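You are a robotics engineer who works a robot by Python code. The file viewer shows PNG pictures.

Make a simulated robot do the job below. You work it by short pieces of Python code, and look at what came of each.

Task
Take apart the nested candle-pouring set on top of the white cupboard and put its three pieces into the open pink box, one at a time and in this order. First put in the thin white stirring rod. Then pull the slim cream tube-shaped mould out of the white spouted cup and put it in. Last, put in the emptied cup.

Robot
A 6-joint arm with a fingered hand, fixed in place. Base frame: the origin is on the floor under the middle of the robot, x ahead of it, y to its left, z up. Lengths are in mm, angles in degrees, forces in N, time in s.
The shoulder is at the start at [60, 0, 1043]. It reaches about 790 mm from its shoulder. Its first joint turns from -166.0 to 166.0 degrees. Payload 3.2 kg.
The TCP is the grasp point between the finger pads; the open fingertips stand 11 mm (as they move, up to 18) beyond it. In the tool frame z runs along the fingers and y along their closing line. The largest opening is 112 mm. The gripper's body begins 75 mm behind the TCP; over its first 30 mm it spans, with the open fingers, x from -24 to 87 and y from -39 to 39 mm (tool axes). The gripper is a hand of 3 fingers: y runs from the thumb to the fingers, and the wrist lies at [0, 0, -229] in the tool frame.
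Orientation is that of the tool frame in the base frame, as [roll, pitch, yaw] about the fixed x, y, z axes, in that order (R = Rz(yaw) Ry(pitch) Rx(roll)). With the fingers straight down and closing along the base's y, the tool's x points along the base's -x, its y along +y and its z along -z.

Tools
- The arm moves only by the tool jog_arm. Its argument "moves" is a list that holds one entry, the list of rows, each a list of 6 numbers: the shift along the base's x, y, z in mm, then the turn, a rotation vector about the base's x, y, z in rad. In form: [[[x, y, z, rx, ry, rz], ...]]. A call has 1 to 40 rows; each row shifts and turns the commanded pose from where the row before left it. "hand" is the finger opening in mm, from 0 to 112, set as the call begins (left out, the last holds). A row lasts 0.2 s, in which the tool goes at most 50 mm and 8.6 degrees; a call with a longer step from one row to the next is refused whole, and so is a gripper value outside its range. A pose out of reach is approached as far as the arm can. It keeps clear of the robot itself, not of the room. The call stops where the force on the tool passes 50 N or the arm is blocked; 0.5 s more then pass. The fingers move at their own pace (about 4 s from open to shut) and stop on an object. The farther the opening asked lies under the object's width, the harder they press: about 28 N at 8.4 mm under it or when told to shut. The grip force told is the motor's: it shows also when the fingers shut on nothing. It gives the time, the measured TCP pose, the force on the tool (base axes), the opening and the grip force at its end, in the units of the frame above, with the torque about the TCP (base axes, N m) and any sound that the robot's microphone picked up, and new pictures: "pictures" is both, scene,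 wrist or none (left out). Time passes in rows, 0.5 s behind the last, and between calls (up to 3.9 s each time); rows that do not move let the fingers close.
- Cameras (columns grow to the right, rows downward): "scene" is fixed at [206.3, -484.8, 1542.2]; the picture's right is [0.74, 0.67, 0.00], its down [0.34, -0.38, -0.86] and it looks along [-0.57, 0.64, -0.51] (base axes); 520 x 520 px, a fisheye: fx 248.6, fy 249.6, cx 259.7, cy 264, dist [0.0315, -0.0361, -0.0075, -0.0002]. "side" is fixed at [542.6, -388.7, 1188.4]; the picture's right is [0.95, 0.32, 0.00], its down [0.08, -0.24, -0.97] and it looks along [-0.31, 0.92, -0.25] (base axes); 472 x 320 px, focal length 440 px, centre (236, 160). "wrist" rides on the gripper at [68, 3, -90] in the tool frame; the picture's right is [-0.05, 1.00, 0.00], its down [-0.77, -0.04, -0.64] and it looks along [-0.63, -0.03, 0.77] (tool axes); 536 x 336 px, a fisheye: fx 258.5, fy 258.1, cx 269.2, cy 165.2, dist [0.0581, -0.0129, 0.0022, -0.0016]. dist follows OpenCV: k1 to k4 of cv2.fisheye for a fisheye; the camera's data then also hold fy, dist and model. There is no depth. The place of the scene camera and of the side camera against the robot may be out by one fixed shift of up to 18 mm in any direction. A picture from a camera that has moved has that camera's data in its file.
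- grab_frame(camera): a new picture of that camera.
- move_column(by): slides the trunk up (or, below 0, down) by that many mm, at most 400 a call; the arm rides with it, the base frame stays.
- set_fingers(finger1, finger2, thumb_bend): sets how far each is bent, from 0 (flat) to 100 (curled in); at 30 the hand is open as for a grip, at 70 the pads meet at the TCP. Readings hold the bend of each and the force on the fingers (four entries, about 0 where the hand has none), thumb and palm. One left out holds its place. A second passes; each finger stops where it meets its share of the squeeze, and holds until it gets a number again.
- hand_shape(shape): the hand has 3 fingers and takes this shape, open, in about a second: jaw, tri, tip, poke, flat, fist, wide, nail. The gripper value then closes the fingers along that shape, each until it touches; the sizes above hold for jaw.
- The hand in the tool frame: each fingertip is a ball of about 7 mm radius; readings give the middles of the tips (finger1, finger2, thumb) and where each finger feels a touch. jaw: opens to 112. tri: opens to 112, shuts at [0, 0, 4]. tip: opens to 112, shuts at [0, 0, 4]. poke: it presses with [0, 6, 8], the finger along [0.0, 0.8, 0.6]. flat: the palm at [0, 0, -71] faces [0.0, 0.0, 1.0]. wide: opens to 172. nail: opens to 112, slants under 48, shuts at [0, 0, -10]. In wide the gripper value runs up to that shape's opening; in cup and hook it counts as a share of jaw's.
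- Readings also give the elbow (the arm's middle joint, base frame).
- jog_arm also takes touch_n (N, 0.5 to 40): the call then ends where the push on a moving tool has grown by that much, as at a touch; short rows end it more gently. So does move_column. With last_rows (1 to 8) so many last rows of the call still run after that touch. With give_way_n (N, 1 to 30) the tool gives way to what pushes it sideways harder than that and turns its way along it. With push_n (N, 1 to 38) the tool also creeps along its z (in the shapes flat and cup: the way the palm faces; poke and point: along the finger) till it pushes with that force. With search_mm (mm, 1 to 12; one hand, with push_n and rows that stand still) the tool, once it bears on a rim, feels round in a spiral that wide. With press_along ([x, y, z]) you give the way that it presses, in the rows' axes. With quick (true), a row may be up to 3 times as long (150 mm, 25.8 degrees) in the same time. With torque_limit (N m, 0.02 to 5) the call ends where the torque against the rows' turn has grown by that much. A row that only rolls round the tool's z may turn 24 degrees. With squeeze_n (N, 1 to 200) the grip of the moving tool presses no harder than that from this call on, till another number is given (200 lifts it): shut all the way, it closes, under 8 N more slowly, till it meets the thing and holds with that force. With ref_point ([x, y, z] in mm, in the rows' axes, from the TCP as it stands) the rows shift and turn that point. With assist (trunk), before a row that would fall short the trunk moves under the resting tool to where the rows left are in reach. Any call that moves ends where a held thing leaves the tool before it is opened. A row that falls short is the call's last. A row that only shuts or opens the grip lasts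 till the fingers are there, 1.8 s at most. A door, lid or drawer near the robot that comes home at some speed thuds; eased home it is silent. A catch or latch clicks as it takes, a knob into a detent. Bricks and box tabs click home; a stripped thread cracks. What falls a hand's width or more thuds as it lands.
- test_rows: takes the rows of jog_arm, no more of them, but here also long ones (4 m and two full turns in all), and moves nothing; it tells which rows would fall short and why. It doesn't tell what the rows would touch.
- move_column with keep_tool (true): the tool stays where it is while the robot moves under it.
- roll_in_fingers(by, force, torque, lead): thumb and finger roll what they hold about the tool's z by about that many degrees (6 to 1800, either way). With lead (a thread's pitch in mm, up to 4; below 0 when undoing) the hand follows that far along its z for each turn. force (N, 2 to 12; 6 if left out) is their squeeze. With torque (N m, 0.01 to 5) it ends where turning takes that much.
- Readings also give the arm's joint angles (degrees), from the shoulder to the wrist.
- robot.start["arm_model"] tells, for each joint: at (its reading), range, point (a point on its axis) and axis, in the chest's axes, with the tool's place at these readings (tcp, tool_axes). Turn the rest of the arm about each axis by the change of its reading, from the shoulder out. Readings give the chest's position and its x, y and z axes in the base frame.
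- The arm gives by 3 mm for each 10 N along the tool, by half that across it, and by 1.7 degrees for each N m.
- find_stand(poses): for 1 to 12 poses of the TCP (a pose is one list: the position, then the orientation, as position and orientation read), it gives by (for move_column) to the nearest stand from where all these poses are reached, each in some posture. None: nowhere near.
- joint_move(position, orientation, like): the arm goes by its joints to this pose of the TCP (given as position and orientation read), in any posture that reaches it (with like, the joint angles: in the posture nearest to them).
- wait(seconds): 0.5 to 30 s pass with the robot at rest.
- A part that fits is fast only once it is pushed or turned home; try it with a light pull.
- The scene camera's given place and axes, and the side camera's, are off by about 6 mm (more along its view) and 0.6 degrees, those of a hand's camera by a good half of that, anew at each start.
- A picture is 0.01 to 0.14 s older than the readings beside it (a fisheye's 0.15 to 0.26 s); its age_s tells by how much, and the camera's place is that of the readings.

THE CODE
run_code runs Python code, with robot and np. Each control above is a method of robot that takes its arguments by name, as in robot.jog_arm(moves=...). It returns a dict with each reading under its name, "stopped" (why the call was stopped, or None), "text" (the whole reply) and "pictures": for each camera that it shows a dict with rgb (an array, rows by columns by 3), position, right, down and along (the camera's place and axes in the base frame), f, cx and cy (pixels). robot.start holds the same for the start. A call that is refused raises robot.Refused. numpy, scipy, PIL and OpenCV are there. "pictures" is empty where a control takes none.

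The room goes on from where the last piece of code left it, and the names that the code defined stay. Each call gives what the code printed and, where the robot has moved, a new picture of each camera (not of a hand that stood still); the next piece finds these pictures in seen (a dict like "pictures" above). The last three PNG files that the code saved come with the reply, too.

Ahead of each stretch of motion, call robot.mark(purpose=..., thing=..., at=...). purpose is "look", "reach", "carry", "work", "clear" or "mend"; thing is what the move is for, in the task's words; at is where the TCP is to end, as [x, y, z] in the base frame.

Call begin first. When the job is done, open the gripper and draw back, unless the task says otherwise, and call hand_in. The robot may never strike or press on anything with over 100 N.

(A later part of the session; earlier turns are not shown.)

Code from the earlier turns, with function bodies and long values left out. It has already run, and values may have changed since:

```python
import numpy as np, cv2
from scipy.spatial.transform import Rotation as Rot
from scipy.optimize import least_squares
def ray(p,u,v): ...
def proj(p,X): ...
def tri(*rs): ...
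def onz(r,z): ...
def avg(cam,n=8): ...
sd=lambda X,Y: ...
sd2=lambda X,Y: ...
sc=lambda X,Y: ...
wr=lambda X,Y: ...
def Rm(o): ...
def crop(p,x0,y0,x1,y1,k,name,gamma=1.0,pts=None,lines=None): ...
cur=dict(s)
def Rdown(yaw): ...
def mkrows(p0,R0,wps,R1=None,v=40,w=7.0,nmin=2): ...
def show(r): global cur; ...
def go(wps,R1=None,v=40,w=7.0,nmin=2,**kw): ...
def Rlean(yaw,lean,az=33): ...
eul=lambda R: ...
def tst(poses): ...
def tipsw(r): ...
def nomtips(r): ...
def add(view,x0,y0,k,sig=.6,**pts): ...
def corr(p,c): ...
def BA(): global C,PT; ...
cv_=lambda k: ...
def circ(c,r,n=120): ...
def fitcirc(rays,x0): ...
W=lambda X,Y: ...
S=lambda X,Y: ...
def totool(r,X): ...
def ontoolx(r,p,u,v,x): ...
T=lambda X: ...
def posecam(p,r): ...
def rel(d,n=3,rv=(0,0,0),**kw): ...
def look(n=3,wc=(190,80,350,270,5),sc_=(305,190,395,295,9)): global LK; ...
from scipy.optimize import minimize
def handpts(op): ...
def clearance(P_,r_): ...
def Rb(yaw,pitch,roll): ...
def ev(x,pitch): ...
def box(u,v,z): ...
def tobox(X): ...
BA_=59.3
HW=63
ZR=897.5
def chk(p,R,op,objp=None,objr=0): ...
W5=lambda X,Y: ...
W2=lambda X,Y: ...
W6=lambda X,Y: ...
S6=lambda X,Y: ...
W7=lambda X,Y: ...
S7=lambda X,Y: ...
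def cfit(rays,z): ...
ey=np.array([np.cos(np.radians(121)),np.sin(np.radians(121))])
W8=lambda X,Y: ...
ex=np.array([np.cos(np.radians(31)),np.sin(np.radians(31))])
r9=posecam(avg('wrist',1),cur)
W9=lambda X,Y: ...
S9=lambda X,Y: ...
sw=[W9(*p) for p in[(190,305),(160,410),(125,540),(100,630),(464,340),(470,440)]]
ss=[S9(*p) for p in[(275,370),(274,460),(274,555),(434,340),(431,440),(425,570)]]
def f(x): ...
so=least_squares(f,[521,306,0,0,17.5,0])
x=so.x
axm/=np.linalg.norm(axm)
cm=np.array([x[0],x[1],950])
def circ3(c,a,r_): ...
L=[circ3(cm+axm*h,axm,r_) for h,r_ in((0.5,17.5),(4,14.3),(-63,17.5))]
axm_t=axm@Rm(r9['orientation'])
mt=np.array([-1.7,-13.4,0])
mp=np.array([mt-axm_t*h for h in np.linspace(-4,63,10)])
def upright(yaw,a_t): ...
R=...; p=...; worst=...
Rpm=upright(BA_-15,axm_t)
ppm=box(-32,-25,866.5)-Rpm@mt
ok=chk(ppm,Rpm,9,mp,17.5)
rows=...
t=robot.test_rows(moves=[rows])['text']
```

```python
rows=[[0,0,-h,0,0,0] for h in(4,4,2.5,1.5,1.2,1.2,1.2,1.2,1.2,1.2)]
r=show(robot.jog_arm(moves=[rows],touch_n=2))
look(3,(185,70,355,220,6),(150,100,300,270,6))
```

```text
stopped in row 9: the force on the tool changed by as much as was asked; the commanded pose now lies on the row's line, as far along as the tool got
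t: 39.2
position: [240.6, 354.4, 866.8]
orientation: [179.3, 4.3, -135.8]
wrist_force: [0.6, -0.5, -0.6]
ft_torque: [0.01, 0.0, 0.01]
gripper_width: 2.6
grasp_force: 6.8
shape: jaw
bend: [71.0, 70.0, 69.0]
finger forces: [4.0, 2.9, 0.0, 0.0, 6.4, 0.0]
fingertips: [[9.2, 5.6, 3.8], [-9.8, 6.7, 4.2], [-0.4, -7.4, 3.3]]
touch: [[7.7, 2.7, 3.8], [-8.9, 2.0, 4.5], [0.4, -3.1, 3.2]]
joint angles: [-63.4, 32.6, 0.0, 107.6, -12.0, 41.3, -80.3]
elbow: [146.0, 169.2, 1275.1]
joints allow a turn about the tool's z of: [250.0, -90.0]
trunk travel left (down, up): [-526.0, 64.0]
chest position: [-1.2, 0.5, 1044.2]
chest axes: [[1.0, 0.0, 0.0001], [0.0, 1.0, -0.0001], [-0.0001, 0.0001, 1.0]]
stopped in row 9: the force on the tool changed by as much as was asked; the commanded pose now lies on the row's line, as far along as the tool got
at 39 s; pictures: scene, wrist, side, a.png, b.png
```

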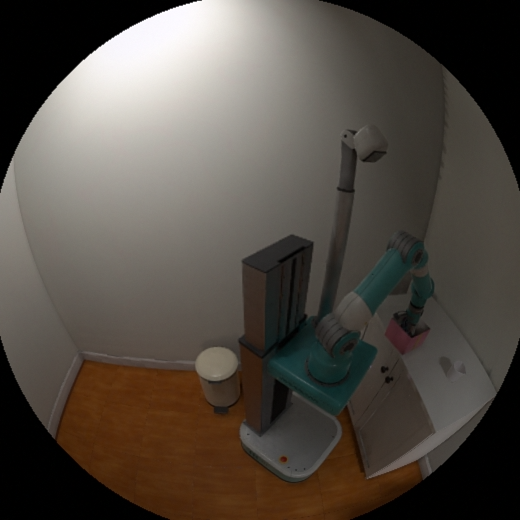

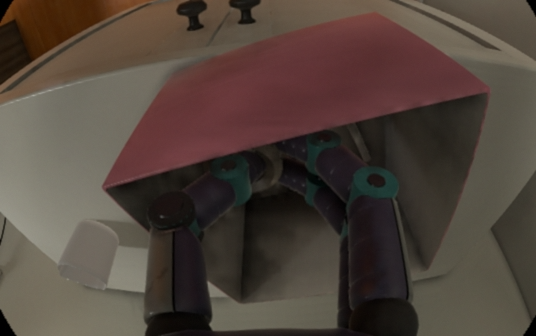

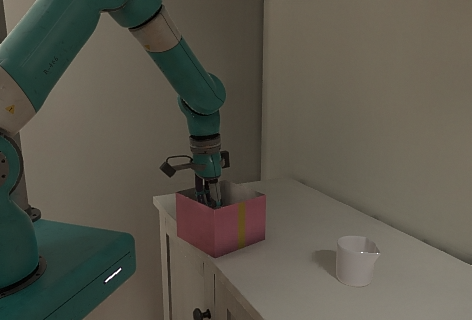

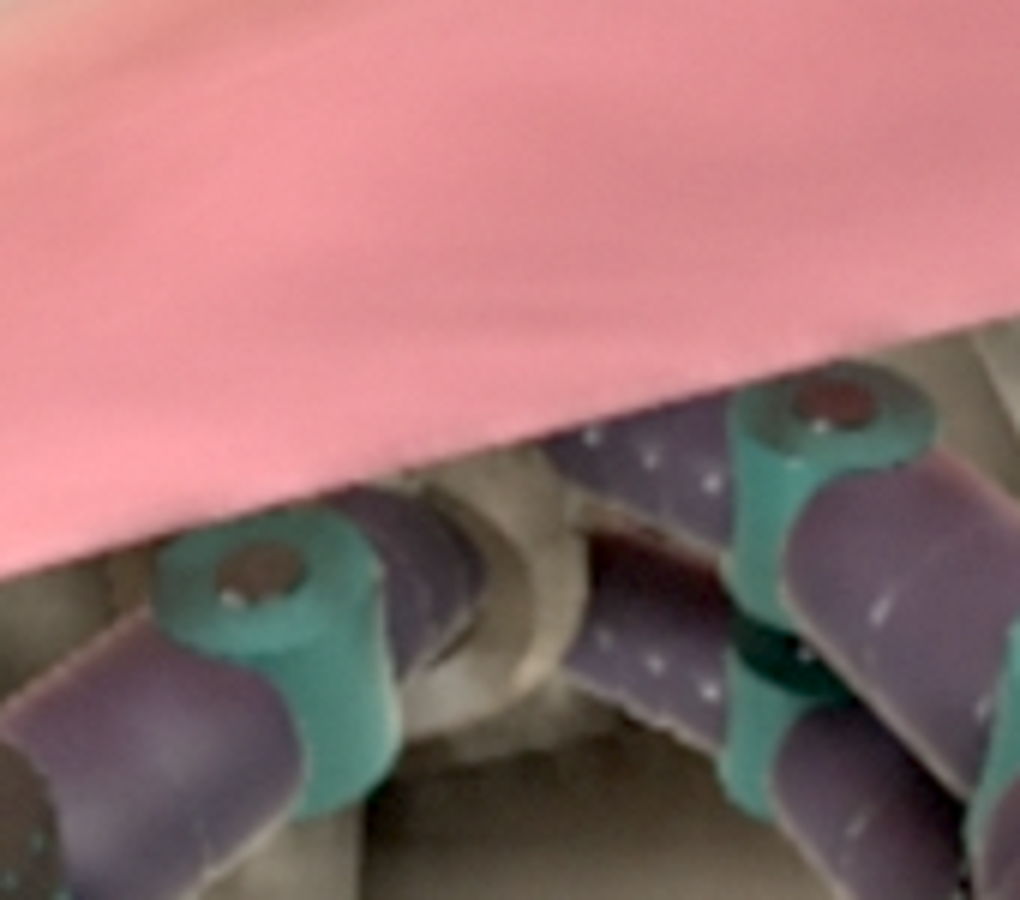

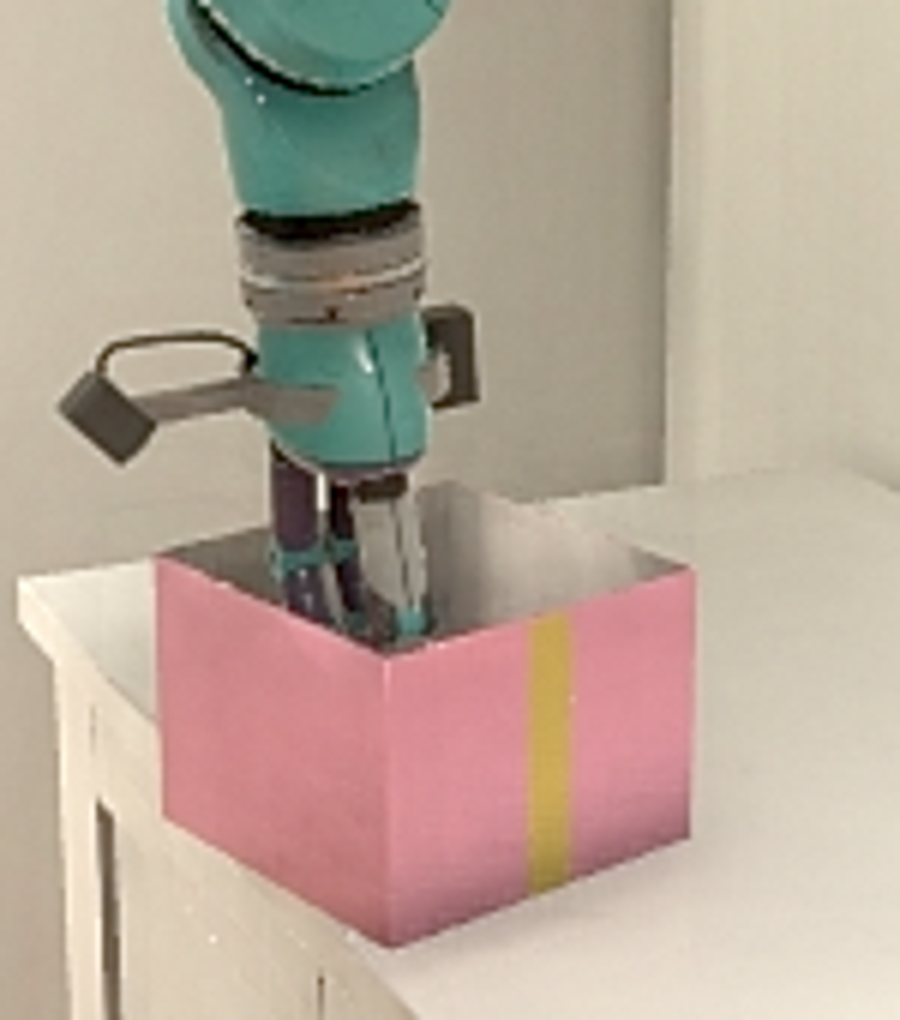

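```python
robot.mark(purpose="clear",thing="slim cream tube-shaped mould",at=[246,362,935])
r=show(robot.set_fingers(finger1=65,finger2=65,thumb_bend=67))
look(3,(185,70,355,220,6),(150,100,300,270,6))
```

```text
None
t: 40.2
position: [240.7, 354.4, 866.8]
orientation: [179.3, 4.3, -135.8]
wrist_force: [-0.6, 0.3, -0.7]
mean force: [0.0, 0.05, 0.13]
ft_torque: [-0.01, -0.01, -0.01]
gripper_width: 10.6
grasp_force: 0.0
shape: fingers
bend: [66.0, 66.0, 67.0]
finger forces: [0.0, 0.0, 0.0, 0.0, 0.0, 0.0]
fingertips: [[9.9, 12.8, 3.8], [-10.4, 12.8, 3.9], [0.6, -10.0, 3.7]]
joint angles: [-63.4, 32.6, 0.0, 107.6, -12.0, 41.3, -80.3]
elbow: [146.0, 169.2, 1275.1]
trunk travel left (down, up): [-526.0, 64.0]
chest position: [-1.1, 0.6, 1044.2]
chest axes: [[1.0, 0.0, 0.0], [0.0, 1.0, -0.0002], [0.0, 0.0002, 1.0]]
at 40 s; pictures: scene, wrist, side, a.png, b.png
```

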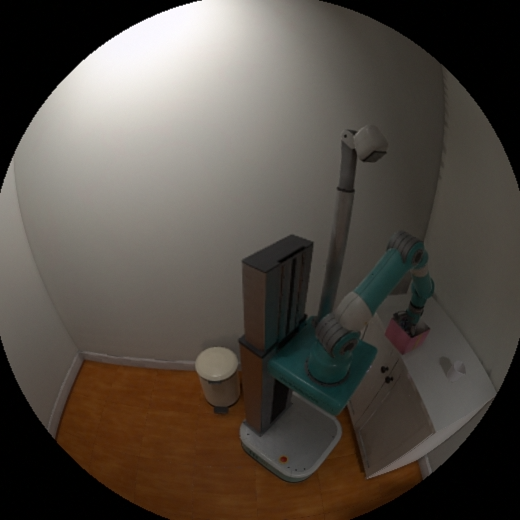

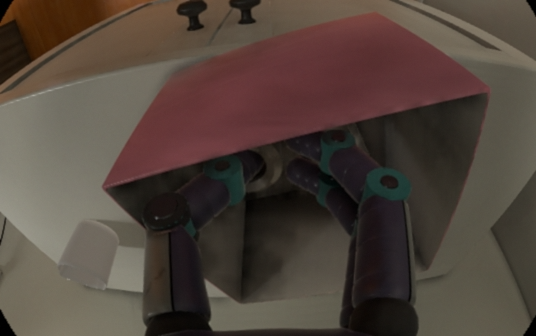

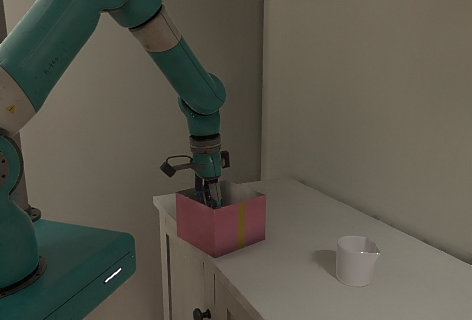

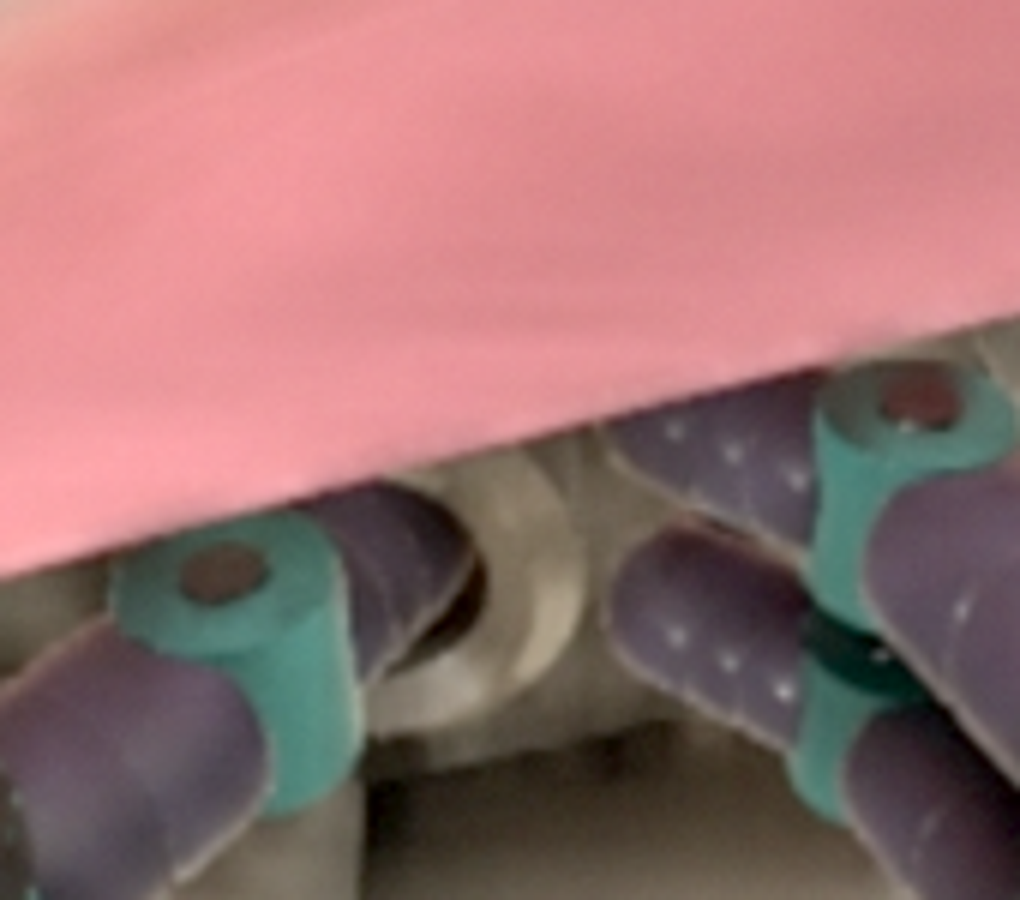

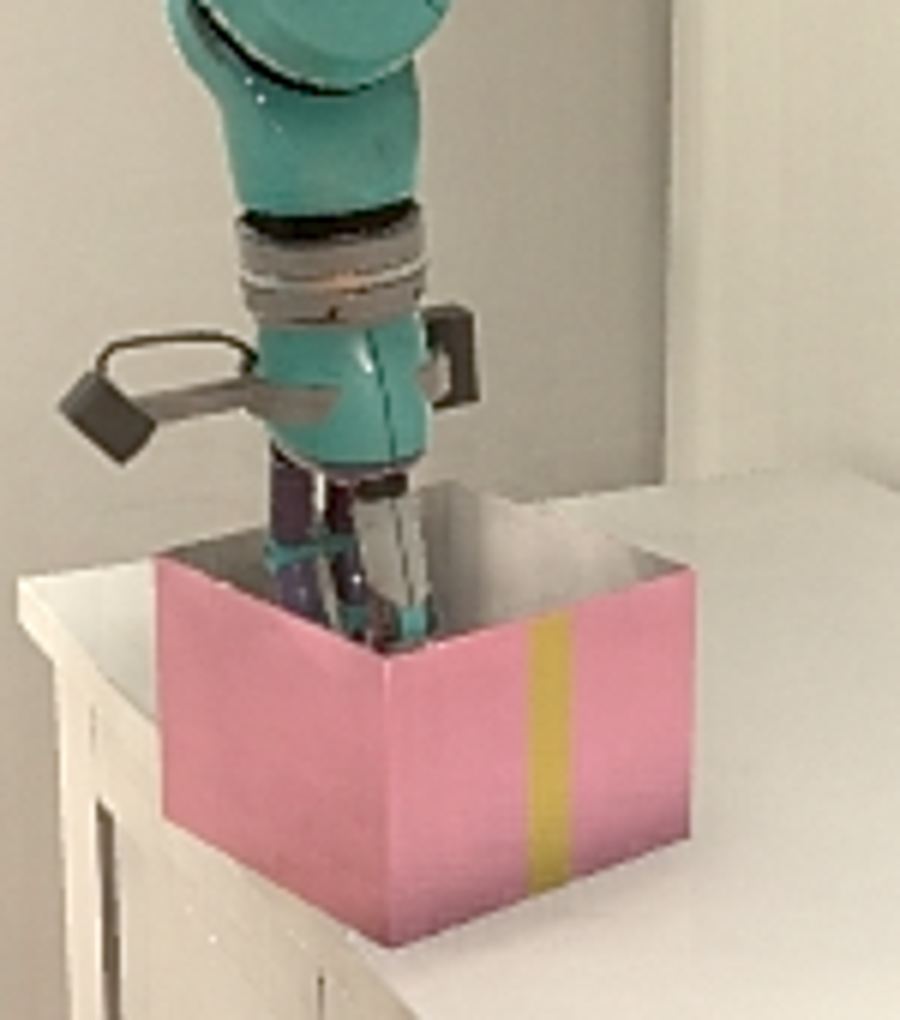

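```python
R=Rm(cur['orientation']);d=-R[:,1]*0.5
rows=[[d[0],d[1],3,0,0,0],[d[0],d[1],7,0,0,0],[0,0,11,0,0,0],[1,1,16,0,0,0],[4,2,17,0,0,0],[7,2,12,0,0,0],[7,1,5,0,0,0]]
robot.mark(purpose="clear",thing="slim cream tube-shaped mould",at=[260,360,938])
r=show(robot.jog_arm(moves=[[list(map(float,x)) for x in rows]]))
look(4,(0,0,536,336,2),(315,215,405,300,10))
```

```text
None
t: 42.2
position: [261.5, 360.0, 938.1]
orientation: [179.3, 4.2, -135.8]
wrist_force: [-0.1, 0.0, 0.3]
ft_torque: [-0.01, -0.03, -0.02]
gripper_width: 12.3
grasp_force: 0.2
shape: fingers
bend: [65.0, 65.0, 66.0]
finger forces: [0.1, 0.0, 0.0, 0.0, 0.0, 0.0]
fingertips: [[10.7, 13.3, 4.6], [-10.4, 12.8, 3.9], [0.4, -11.3, 3.2]]
joint angles: [-61.1, 26.9, 0.0, 99.1, -16.3, 58.2, -88.1]
elbow: [137.8, 140.9, 1289.1]
joints allow a turn about the tool's z of: [260.0, -80.0]
trunk travel left (down, up): [-526.0, 64.0]
chest position: [-1.1, 0.6, 1044.2]
chest axes: [[1.0, 0.0, 0.0], [0.0, 1.0, -0.0002], [0.0, 0.0002, 1.0]]
at 42 s; pictures: scene, wrist, side, a.png, b.png
```

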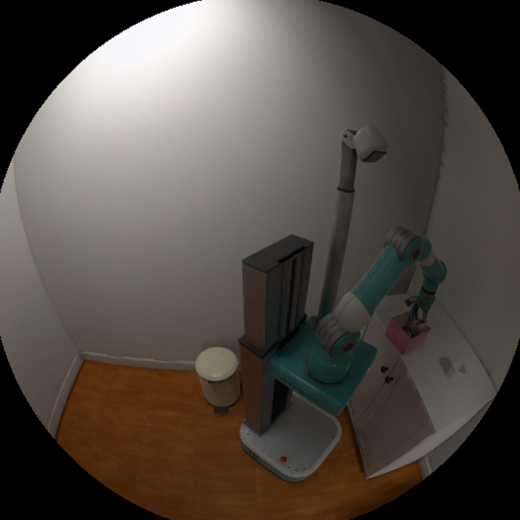

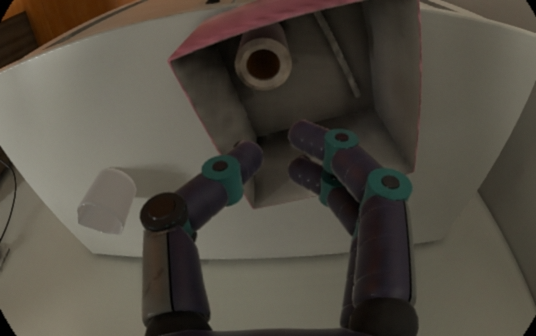

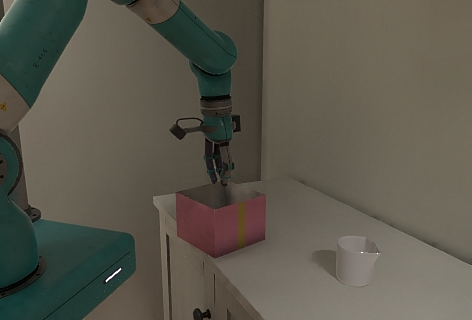

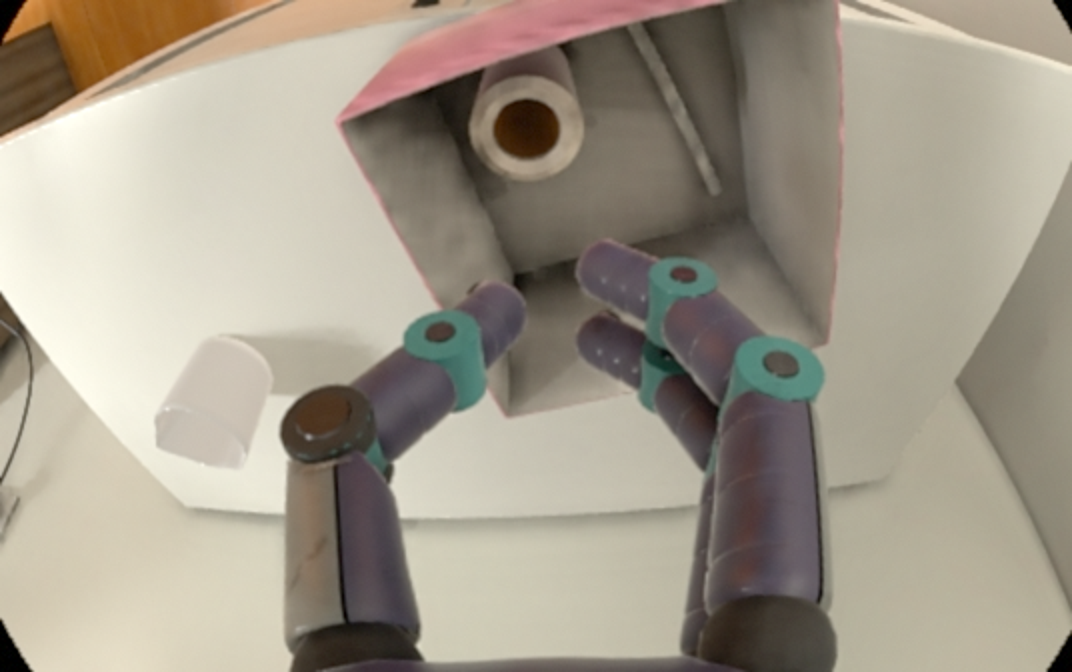

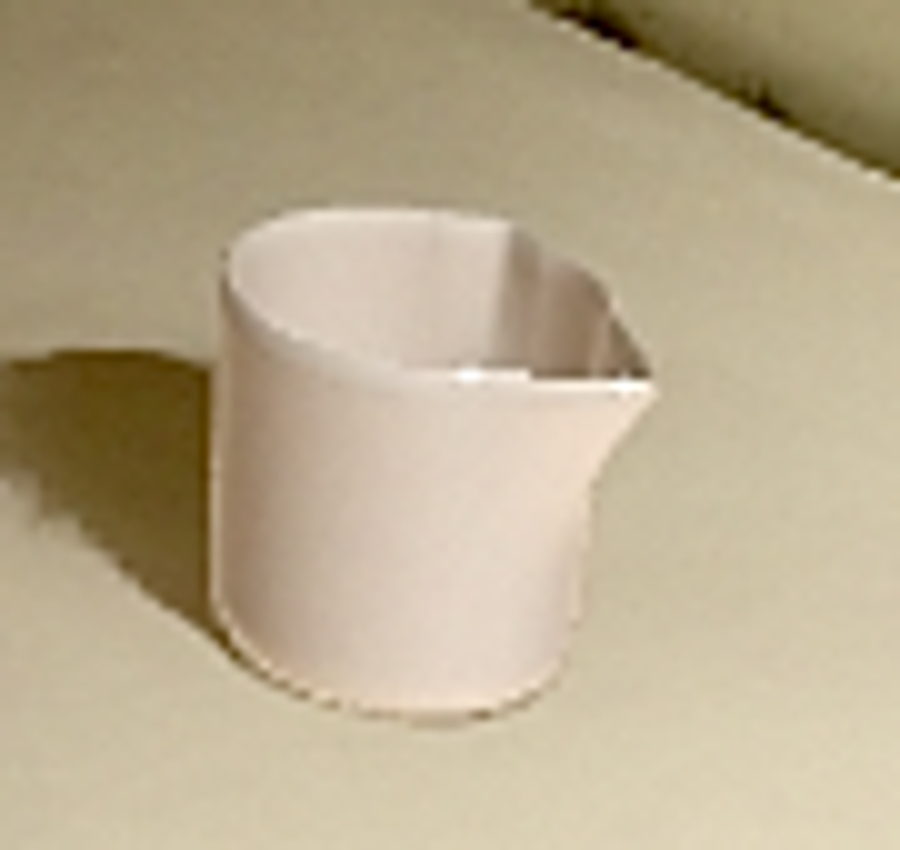

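```python
Wk=lambda X,Y:ray(LK['wrist'],X/2,Y/2)
mb=tobox(onz(Wk(526.5,128.5),868))[0];ra,rb_=[tobox(onz(Wk(*p),806.3))[0] for p in[(636,28),(715,190)]]
print(mb,ra,rb_,[tobox(onz(Wk(*p),ZR))[0].round(1) for p in[(337,121),(506,417),(830,343)]])
prof=np.array([(-180,32.3),(-85,32.5),(-61,33.7),(-45,39),(-32,46.8),(-23,40.4),(-8,34.5),(10,32.3),(37,32),(55,33),(67,35.3),(80,32.5),(92,31.2),(113,31.2),(157,32.2),(180,32.3)])
az=np.r_[np.arange(-180,180,6.),-32,67];rr=np.interp(az,*prof.T)
rodl=np.linspace([-45.6,23.7],[43.7,44.2],40)+[-1.5,0];mb2=mb[:2]+[-1,0]
H=handpts(72)
def evc(x,lean,gy=10):
    u,v,psi=x[:3];a=np.radians(az-gy+psi);cup=np.c_[u+rr*np.cos(a),v+rr*np.sin(a)]
    R=Rb(psi,-lean,x[3]);p=np.array([u,v,855])-R[:,2]*4;h=H[:,:3]@R.T+p
    dm=np.hypot(np.maximum(np.linalg.norm(h[:,:2]-mb2,axis=1)-17.5,0),np.maximum(h[:,2]-871,0))-H[:,3]
    return np.array([clearance(h,H[:,3]).min(),HW-np.abs(cup).max(),np.linalg.norm(cup-mb2,axis=1).min()-17.5,np.linalg.norm(rodl-[u,v],axis=1).min()-2.7-29.5,dm.min()])
for lean in(6,10):
  for roll in(0,3):
    for psi in(-20,0,15,30,45):
        so=minimize(lambda y:-evc([*y,psi,roll],lean).min(),[20,-2],method='Nelder-Mead')
        print(lean,roll,psi,so.x.round(1),evc([*so.x,psi,roll],lean).round(1))
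```

```text
[-32.78452955 -24.69948627 868.        ] [-40.07471858  23.42278657 806.3       ] [ 44.6584895   44.65892201 806.3       ] [array([-63. , -66.3, 897.5]), array([ 66.3, -66.7, 897.5]), array([ 66.2,  64.3, 897.5])]
6 0 -20 [18.5 -2.4] [ 6.6 12.4  7.   7.9  8.3]
6 0 0 [22.   0.2] [ 6.2  6.2 11.2  6.2 25.3]
6 0 15 [16.2 -0.1] [ 5.1  5.1  6.   5.1 30.7]
6 0 30 [13.4  0.6] [ 7.9  3.8  3.8  3.8 33.5]
6 0 45 [12.8  0.9] [ 6.8  3.4  3.4  3.4 22.3]
6 3 -20 [20.2 -4.8] [ 6.6 10.7  7.7 10.7 11.1]
6 3 0 [20.3 -1.9] [ 6.8  7.9  9.   7.9 24.2]
6 3 15 [15.9 -0.8] [ 5.4  5.4  5.4  5.8 30.2]
6 3 30 [13.4  0.6] [ 6.7  3.8  3.8  3.8 34.3]
6 3 45 [12.8  0.9] [ 8.7  3.4  3.4  3.4 23.1]
10 0 -20 [19.1 -3.4] [ 6.5 11.8  7.1  9.   7.7]
10 0 0 [22.1  0.3] [ 6.1  6.1 11.4  6.1 23.9]
10 0 15 [16.7  0.6] [ 4.6  4.6  6.6  4.6 29.7]
10 0 30 [13.4  0.6] [ 6.2  3.8  3.8  3.8 32.5]
10 0 45 [12.8  0.9] [ 8.9  3.4  3.4  3.4 21.3]
10 3 -20 [20. -6.] [ 6.6 11.   7.  11.7  9.7]
10 3 0 [20.5 -1.9] [ 6.7  7.7  9.1  7.9 22.8]
10 3 15 [15.8 -0.5] [ 5.8  5.5  5.5  5.5 28.6]
10 3 30 [13.4  0.6] [ 7.6  3.8  3.8  3.8 33.4]
10 3 45 [12.8  0.9] [10.4  3.4  3.4  3.4 22. ]
at 42 s; pictures: none, as the robot has not moved
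```

```python
print(evc([21,-3,-10,3],6).round(1))
Rc=Rb(10,-6,3);pc=np.array([521.6,308.9,851])-Rc[:,2]*4
rows=mkrows(cur['position'],Rm(cur['orientation']),[[330,350,945],[470,316,932],[519,309,908],[*pc[:2],884]],Rc,v=32)
t=robot.test_rows(moves=[rows+[[0,0,-30,0,0,0]]])['text'];print(t)
if t.startswith('every'):
    robot.mark(purpose="reach",thing="white spouted cup",at=list(pc))
    r=show(robot.jog_arm(moves=[rows],hand=82))
    look(3,(140,20,400,220,4),(305,190,410,295,9));r10=posecam(avg('wrist',1),cur)
    crop(LK['wrist'],140,20,400,220,4,'a.png',lines=[circ([521.6,309.5,864.5],32.3)],pts=tipsw(r10))
```

```text
[ 5.6  9.8  9.   9.1 18.1]
every row is in reach
fingertips at the last pose, as now bent (base frame): [[509.0, 320.0, 847.0], [529.0, 323.0, 850.0], [523.0, 296.0, 851.0]]
None
t: 45.2
position: [520.6, 310.8, 884.7]
orientation: [-177.2, 6.2, -170.0]
wrist_force: [0.7, -0.2, -0.5]
ft_torque: [-0.03, 0.0, 0.0]
gripper_width: 80.9
grasp_force: 0.1
shape: jaw
bend: [41.0, 41.0, 41.0]
finger forces: [0.0, 0.0, 0.1, 0.0, 0.0, 0.0]
fingertips: [[9.6, 48.0, 4.0], [-10.3, 47.4, 3.7], [0.2, -49.3, 2.8]]
joint angles: [-36.1, 62.1, 0.0, 44.3, -29.2, 82.3, -85.6]
elbow: [283.8, 162.5, 1152.1]
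joints allow a turn about the tool's z of: [250.0, -80.0]
trunk travel left (down, up): [-526.0, 64.0]
chest position: [-1.2, 0.5, 1044.2]
chest axes: [[1.0, 0.0, 0.0001], [0.0, 1.0, -0.0001], [-0.0001, 0.0001, 1.0]]
at 45 s; pictures: scene, wrist, side, b.png, a.png
```

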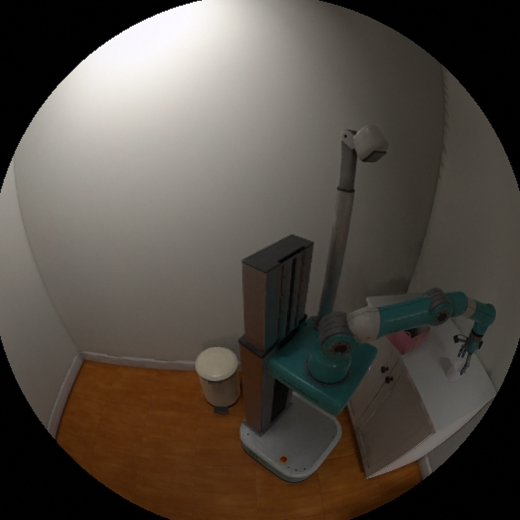

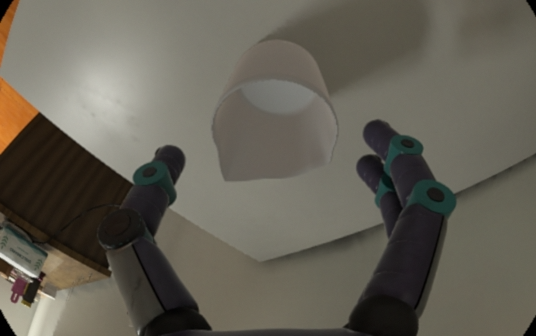

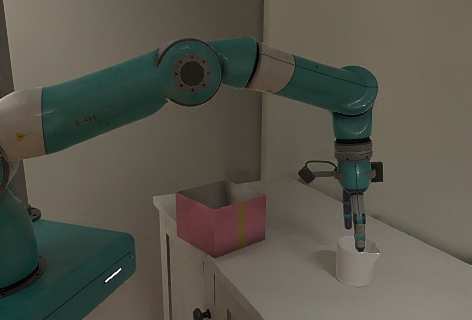

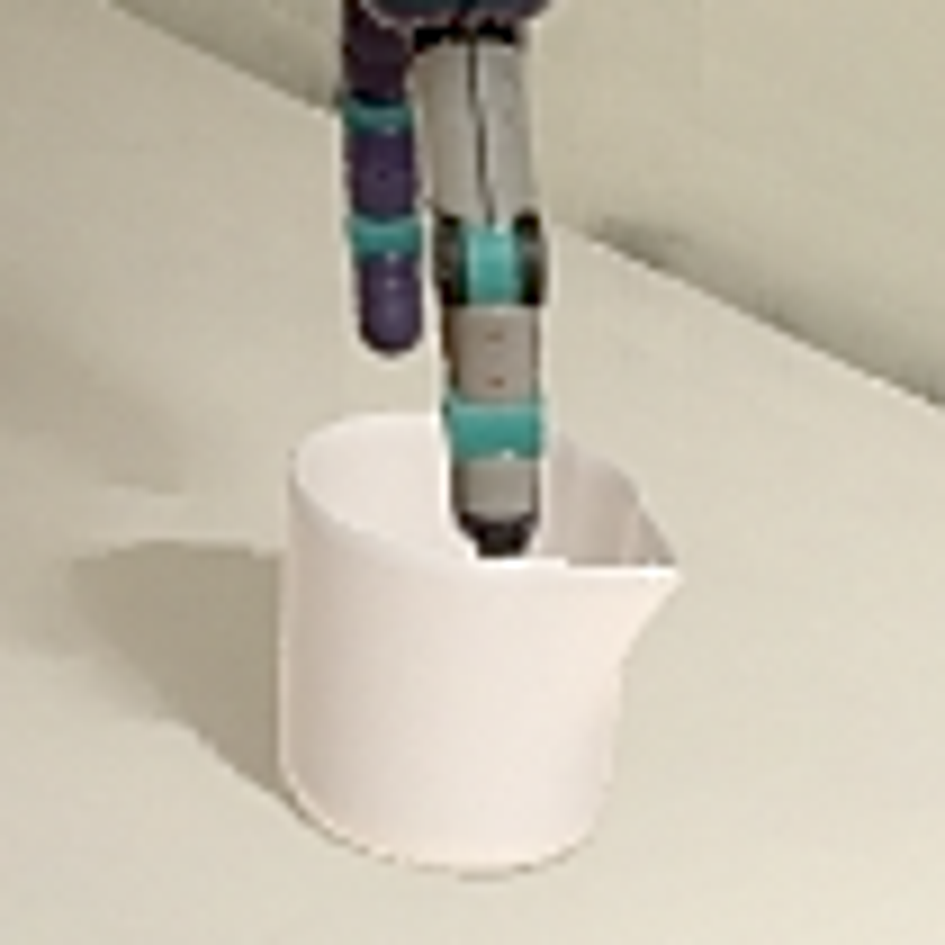

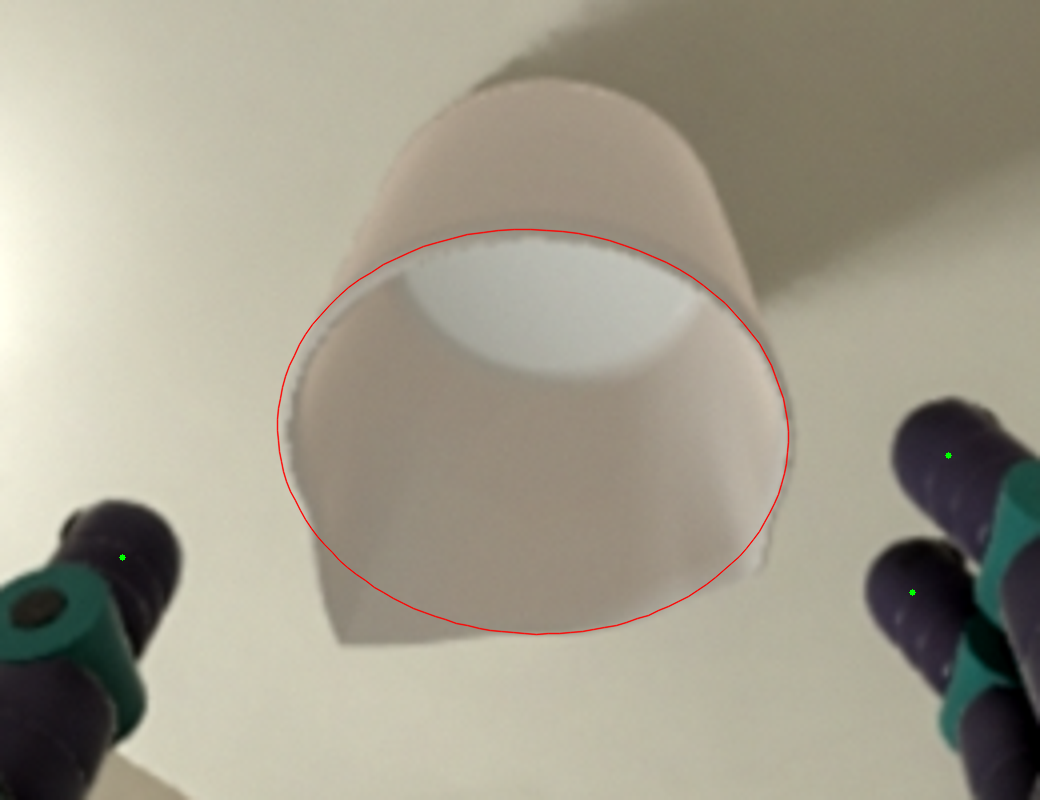

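```python
print(r10['position'])
d=np.array([521.1,310.4,854.5])-r10['position'];print(d)
if np.abs(d[:2]).max()<4:
    rows=mkrows([0,0,0],np.eye(3),[d],None,v=10)
    r=show(robot.jog_arm(moves=[rows],hand=75))
    if r['stopped'] is None and max(r['finger forces'])<1.5:
        r=rel([0,0,0],3,hand=0,squeeze_n=7)
    look(3,(140,40,400,260,4),(305,190,410,295,9))
```

```text
[520.344285   310.14722079 882.783822  ]
[  0.755715     0.25277921 -28.283822  ]
None
t: 46.4
position: [521.6, 309.5, 854.8]
orientation: [-177.2, 6.2, -170.0]
wrist_force: [-0.1, 0.7, -0.4]
ft_torque: [0.03, 0.01, 0.0]
gripper_width: 74.3
grasp_force: 0.0
shape: jaw
bend: [43.0, 43.0, 44.0]
finger forces: [0.0, 0.0, 0.0, 0.0, 0.1, 0.0]
fingertips: [[10.4, 44.8, 4.8], [-9.9, 44.9, 4.0], [0.3, -44.6, 3.4]]
joint angles: [-36.0, 64.1, 0.0, 46.3, -27.5, 77.1, -83.4]
elbow: [284.9, 166.1, 1142.1]
joints allow a turn about the tool's z of: [250.0, -90.0]
trunk travel left (down, up): [-526.0, 64.0]
chest position: [-1.1, 0.5, 1044.2]
chest axes: [[1.0, 0.0, 0.0], [0.0, 1.0, -0.0001], [0.0, 0.0001, 1.0]]
None
t: 48.2
position: [521.6, 309.6, 854.8]
orientation: [-177.2, 6.2, -170.0]
wrist_force: [-0.7, -0.4, -0.2]
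mean force: [-0.01, 0.03, 0.11]
ft_torque: [-0.03, 0.01, -0.02]
gripper_width: 56.5
grasp_force: 6.9
shape: jaw
bend: [51.0, 51.0, 50.0]
finger forces: [3.2, 3.5, 0.0, 0.1, 6.4, 0.0]
fingertips: [[10.4, 33.1, 3.8], [-9.0, 34.1, 4.7], [-0.7, -38.3, 3.2]]
touch: [[7.7, 29.1, 3.9], [-9.3, 29.7, 3.7], [-0.1, -33.2, 2.7]]
joint angles: [-36.0, 64.1, 0.0, 46.3, -27.5, 77.1, -83.3]
elbow: [284.9, 166.1, 1142.1]
joints allow a turn about the tool's z of: [250.0, -90.0]
trunk travel left (down, up): [-526.0, 64.0]
chest position: [-1.1, 0.6, 1044.2]
chest axes: [[1.0, 0.0, 0.0], [0.0, 1.0, -0.0002], [0.0, 0.0002, 1.0]]
at 48 s; pictures: scene, wrist, side, a.png, b.png
```

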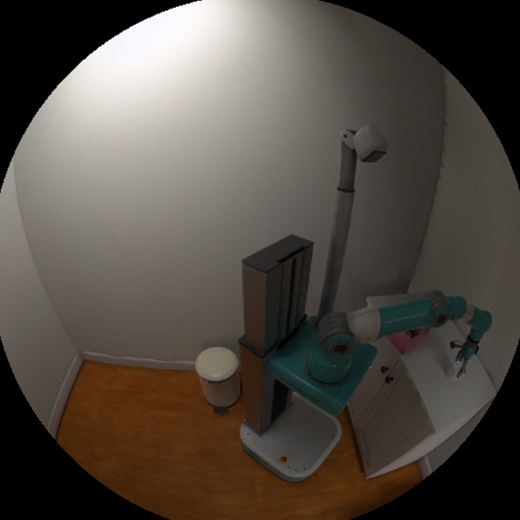

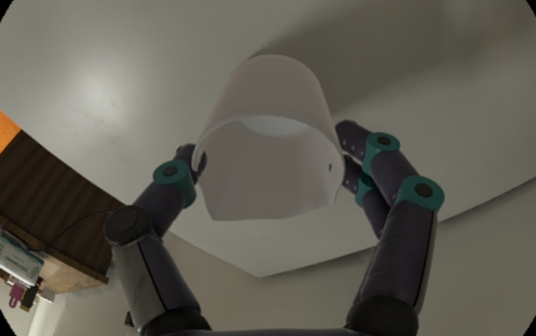

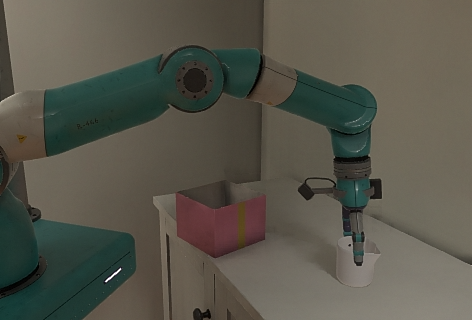

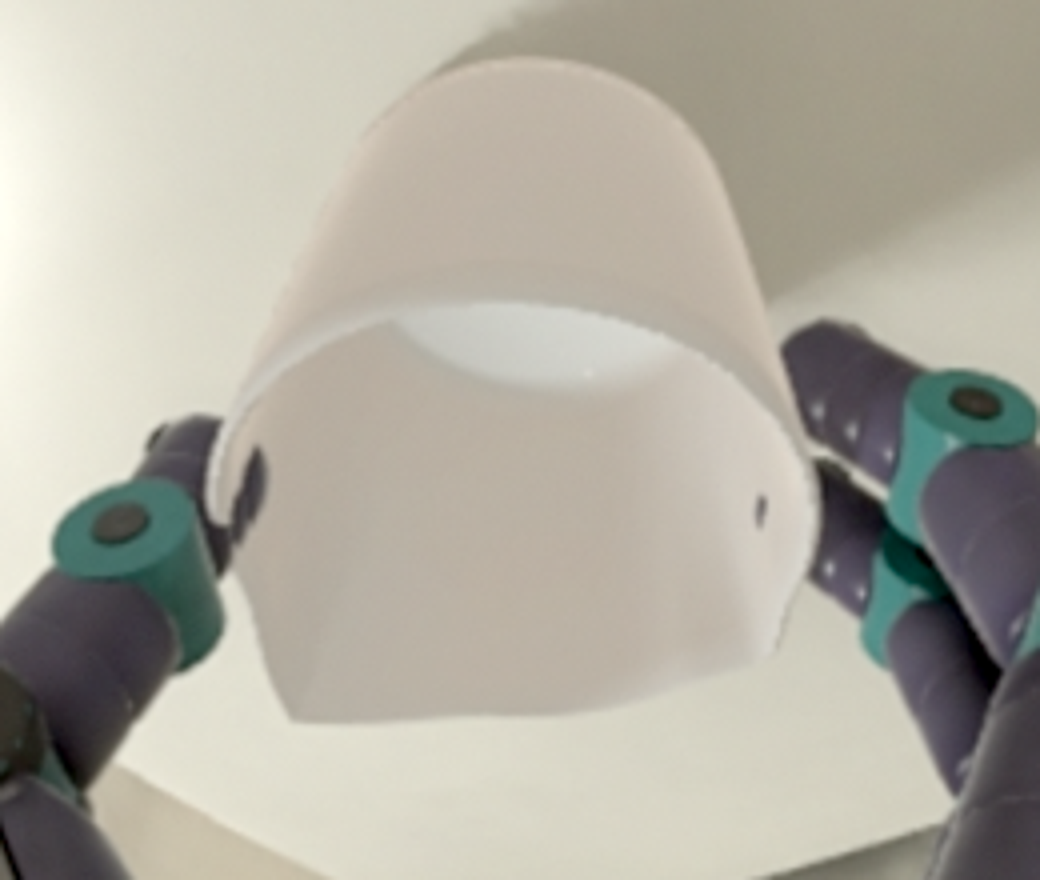

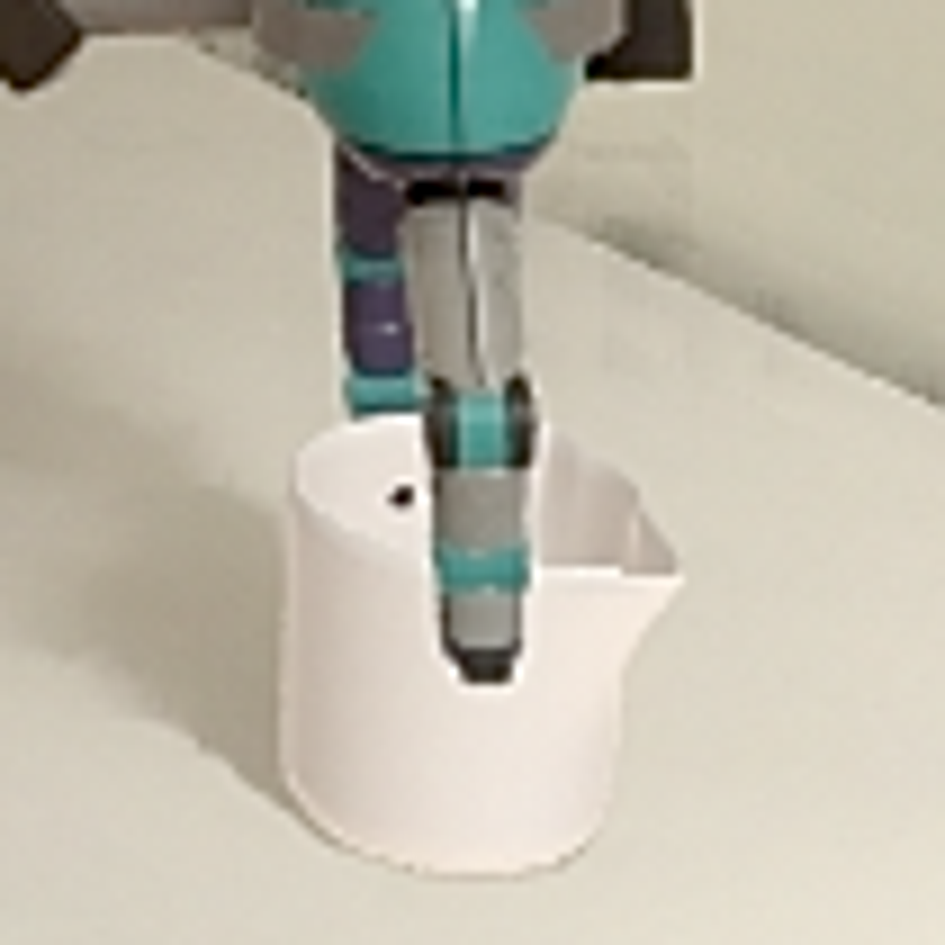

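```python
wgrip=LK['wrist']['rgb'].copy()
Rcp=Rb(BA_-10,-6,3);pcp=box(21,-2,853)-Rcp[:,2]*4
p=np.array(cur['position'])
rows=[[0,0,3,0,0,0],[-.5,-.3,8,0,0,0]]+mkrows(p+[-.5,-.3,11],Rm(cur['orientation']),[[505,305,925],[440,325,978],[320,385,978],[*pcp[:2],968]],Rcp,v=30)
t=robot.test_rows(moves=[rows+[[0,0,-115,0,0,0]]])['text'];print(t)
if t.startswith('every'):
    robot.mark(purpose="carry",thing="white spouted cup",at=list(pcp))
    r=show(robot.jog_arm(moves=[rows]))
    look(4,(120,0,420,240,4),(170,90,300,260,6));r11=posecam(avg('wrist',1),cur)
    print(tobox(cur['position']),tobox(r11['position']),tobox(pcp))
```

```text
every row is in reach
fingertips at the last pose, as now bent (base frame): [[227.0, 418.0, 847.0], [240.0, 433.0, 849.0], [287.0, 378.0, 853.0]]
None
t: 52.0
position: [257.9, 403.3, 968.4]
orientation: [-177.0, 6.0, -130.8]
wrist_force: [0.9, 0.3, 0.3]
ft_torque: [0.01, 0.02, 0.03]
gripper_width: 56.6
grasp_force: 7.2
shape: jaw
bend: [51.0, 51.0, 49.0]
finger forces: [3.1, 3.7, 0.1, 0.0, 6.7, 0.0]
fingertips: [[10.4, 33.1, 3.8], [-9.0, 34.1, 4.7], [0.2, -38.0, 3.9]]
touch: [[8.5, 28.6, 3.8], [-8.4, 29.0, 4.3], [-0.1, -33.5, 2.6]]
joint angles: [-66.2, 30.6, 0.0, 85.5, -24.5, 69.4, -89.3]
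elbow: [133.6, 164.2, 1277.8]
joints allow a turn about the tool's z of: [260.0, -80.0]
trunk travel left (down, up): [-526.0, 64.0]
chest position: [-1.1, 0.6, 1044.2]
chest axes: [[1.0, 0.0, 0.0], [0.0, 1.0, -0.0002], [0.0, 0.0002, 1.0]]
[[ 19.42466273  -1.37567353 968.4       ]] [[ 1.96454694e+01 -5.38314711e-01  9.68412952e+02]] [[ 20.62515471  -1.72133137 856.97263575]]
at 52 s; pictures: scene, wrist, side, a.png, b.png
```

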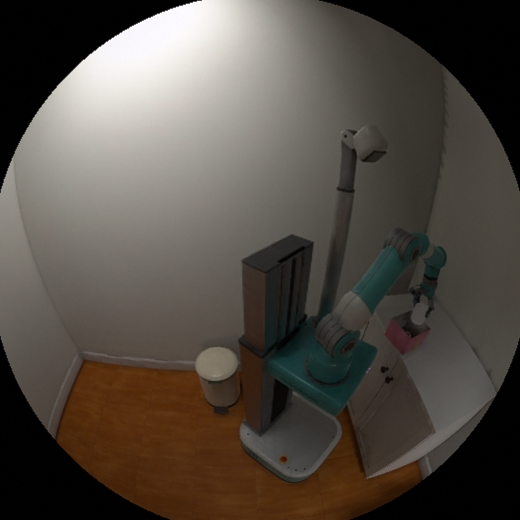

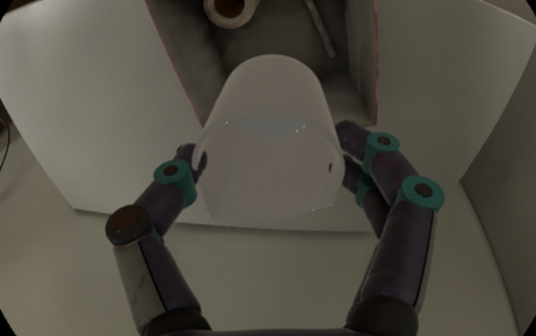

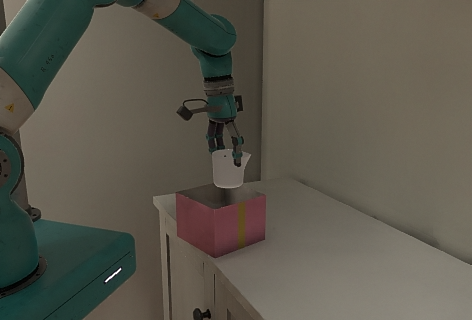

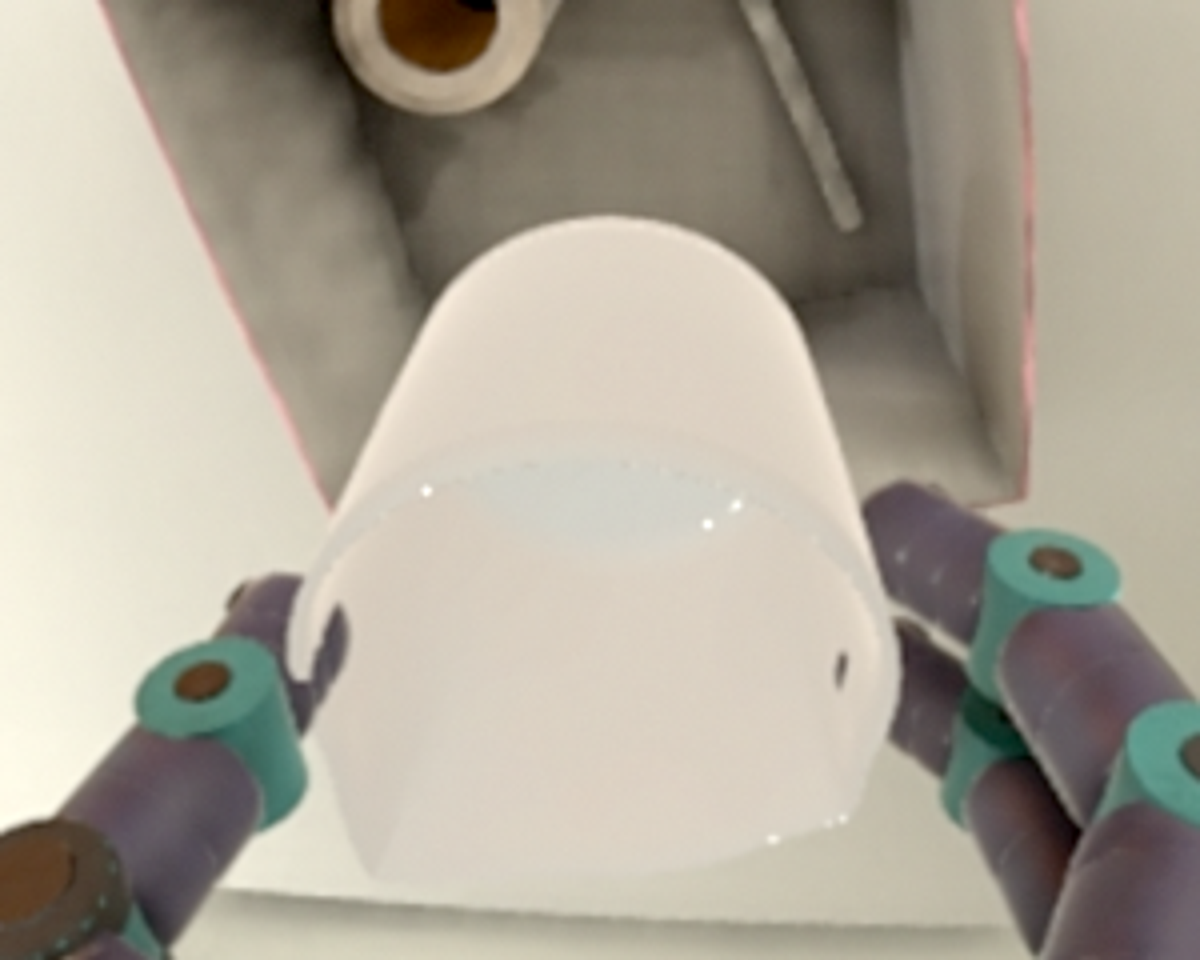

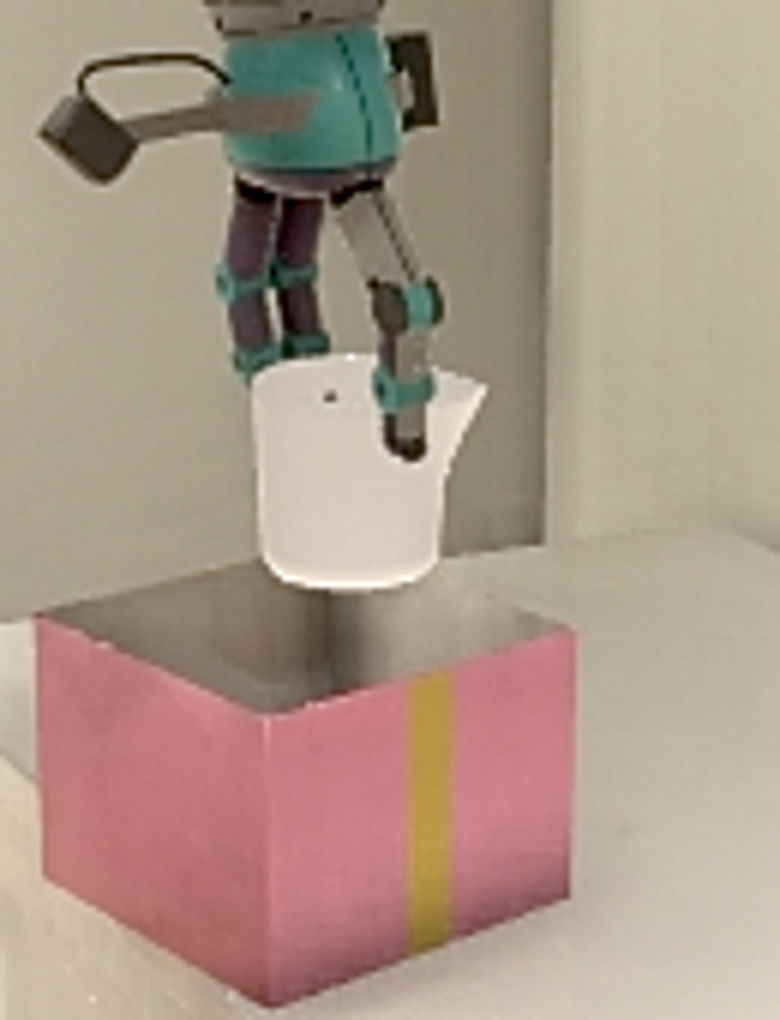

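```python
Wk=lambda X,Y:ray(LK['wrist'],120+X/4,Y/4)
e=[tobox(onz(Wk(*p),ZR))[0].round(1) for p in[(108,10),(320,480),(1022,20),(1027,497)]];print(e,tobox(onz(Wk(438,12),868)),tobox(onz(Wk(850,222),806.3)))
R=Rm(r11['orientation']);tg=box(20.8,-1.2,857)
c=min(chk(tg,R,57),chk(tg,R,69))
if c>5 and abs(e[0][1]+64)<3.5 and abs(e[2][1]-64)<3.5:
    p0=(np.array(cur['position'])+r11['position'])/2
    r=show(robot.jog_arm(moves=[mkrows(p0,R,[[*tg[:2],870]],None,v=20)]))
    if r['stopped'] is None and np.linalg.norm(r['wrist_force'])<2.5:
        r=show(robot.jog_arm(moves=[[[0,0,-h,0,0,0] for h in(4,3.5,2.5,1.5,1.2,1.2,1.2,1.2,1.2,1.2)]],touch_n=2))
    look(3,(0,0,536,336,2),(150,100,300,270,6));print(tobox(cur['position']))
```

```text
[array([-55.8, -63.6, 897.5]), array([ 35.4, -63.2, 897.5]), array([-23.6,  66.1, 897.5]), array([ 63.5,  66.6, 897.5])] [[-35.56832155 -22.1656153  868.        ]] [[ 42.32343121  47.80812871 806.3       ]]
[ 20.8  -1.2 857. ] hand 5.7 [ 13.  45. -43.] floor 38.8
[ 20.8  -1.2 857. ] hand 4.1 [ 13.  46. -44.] floor 38.4
at 52 s; pictures: none, as the robot has not moved
```

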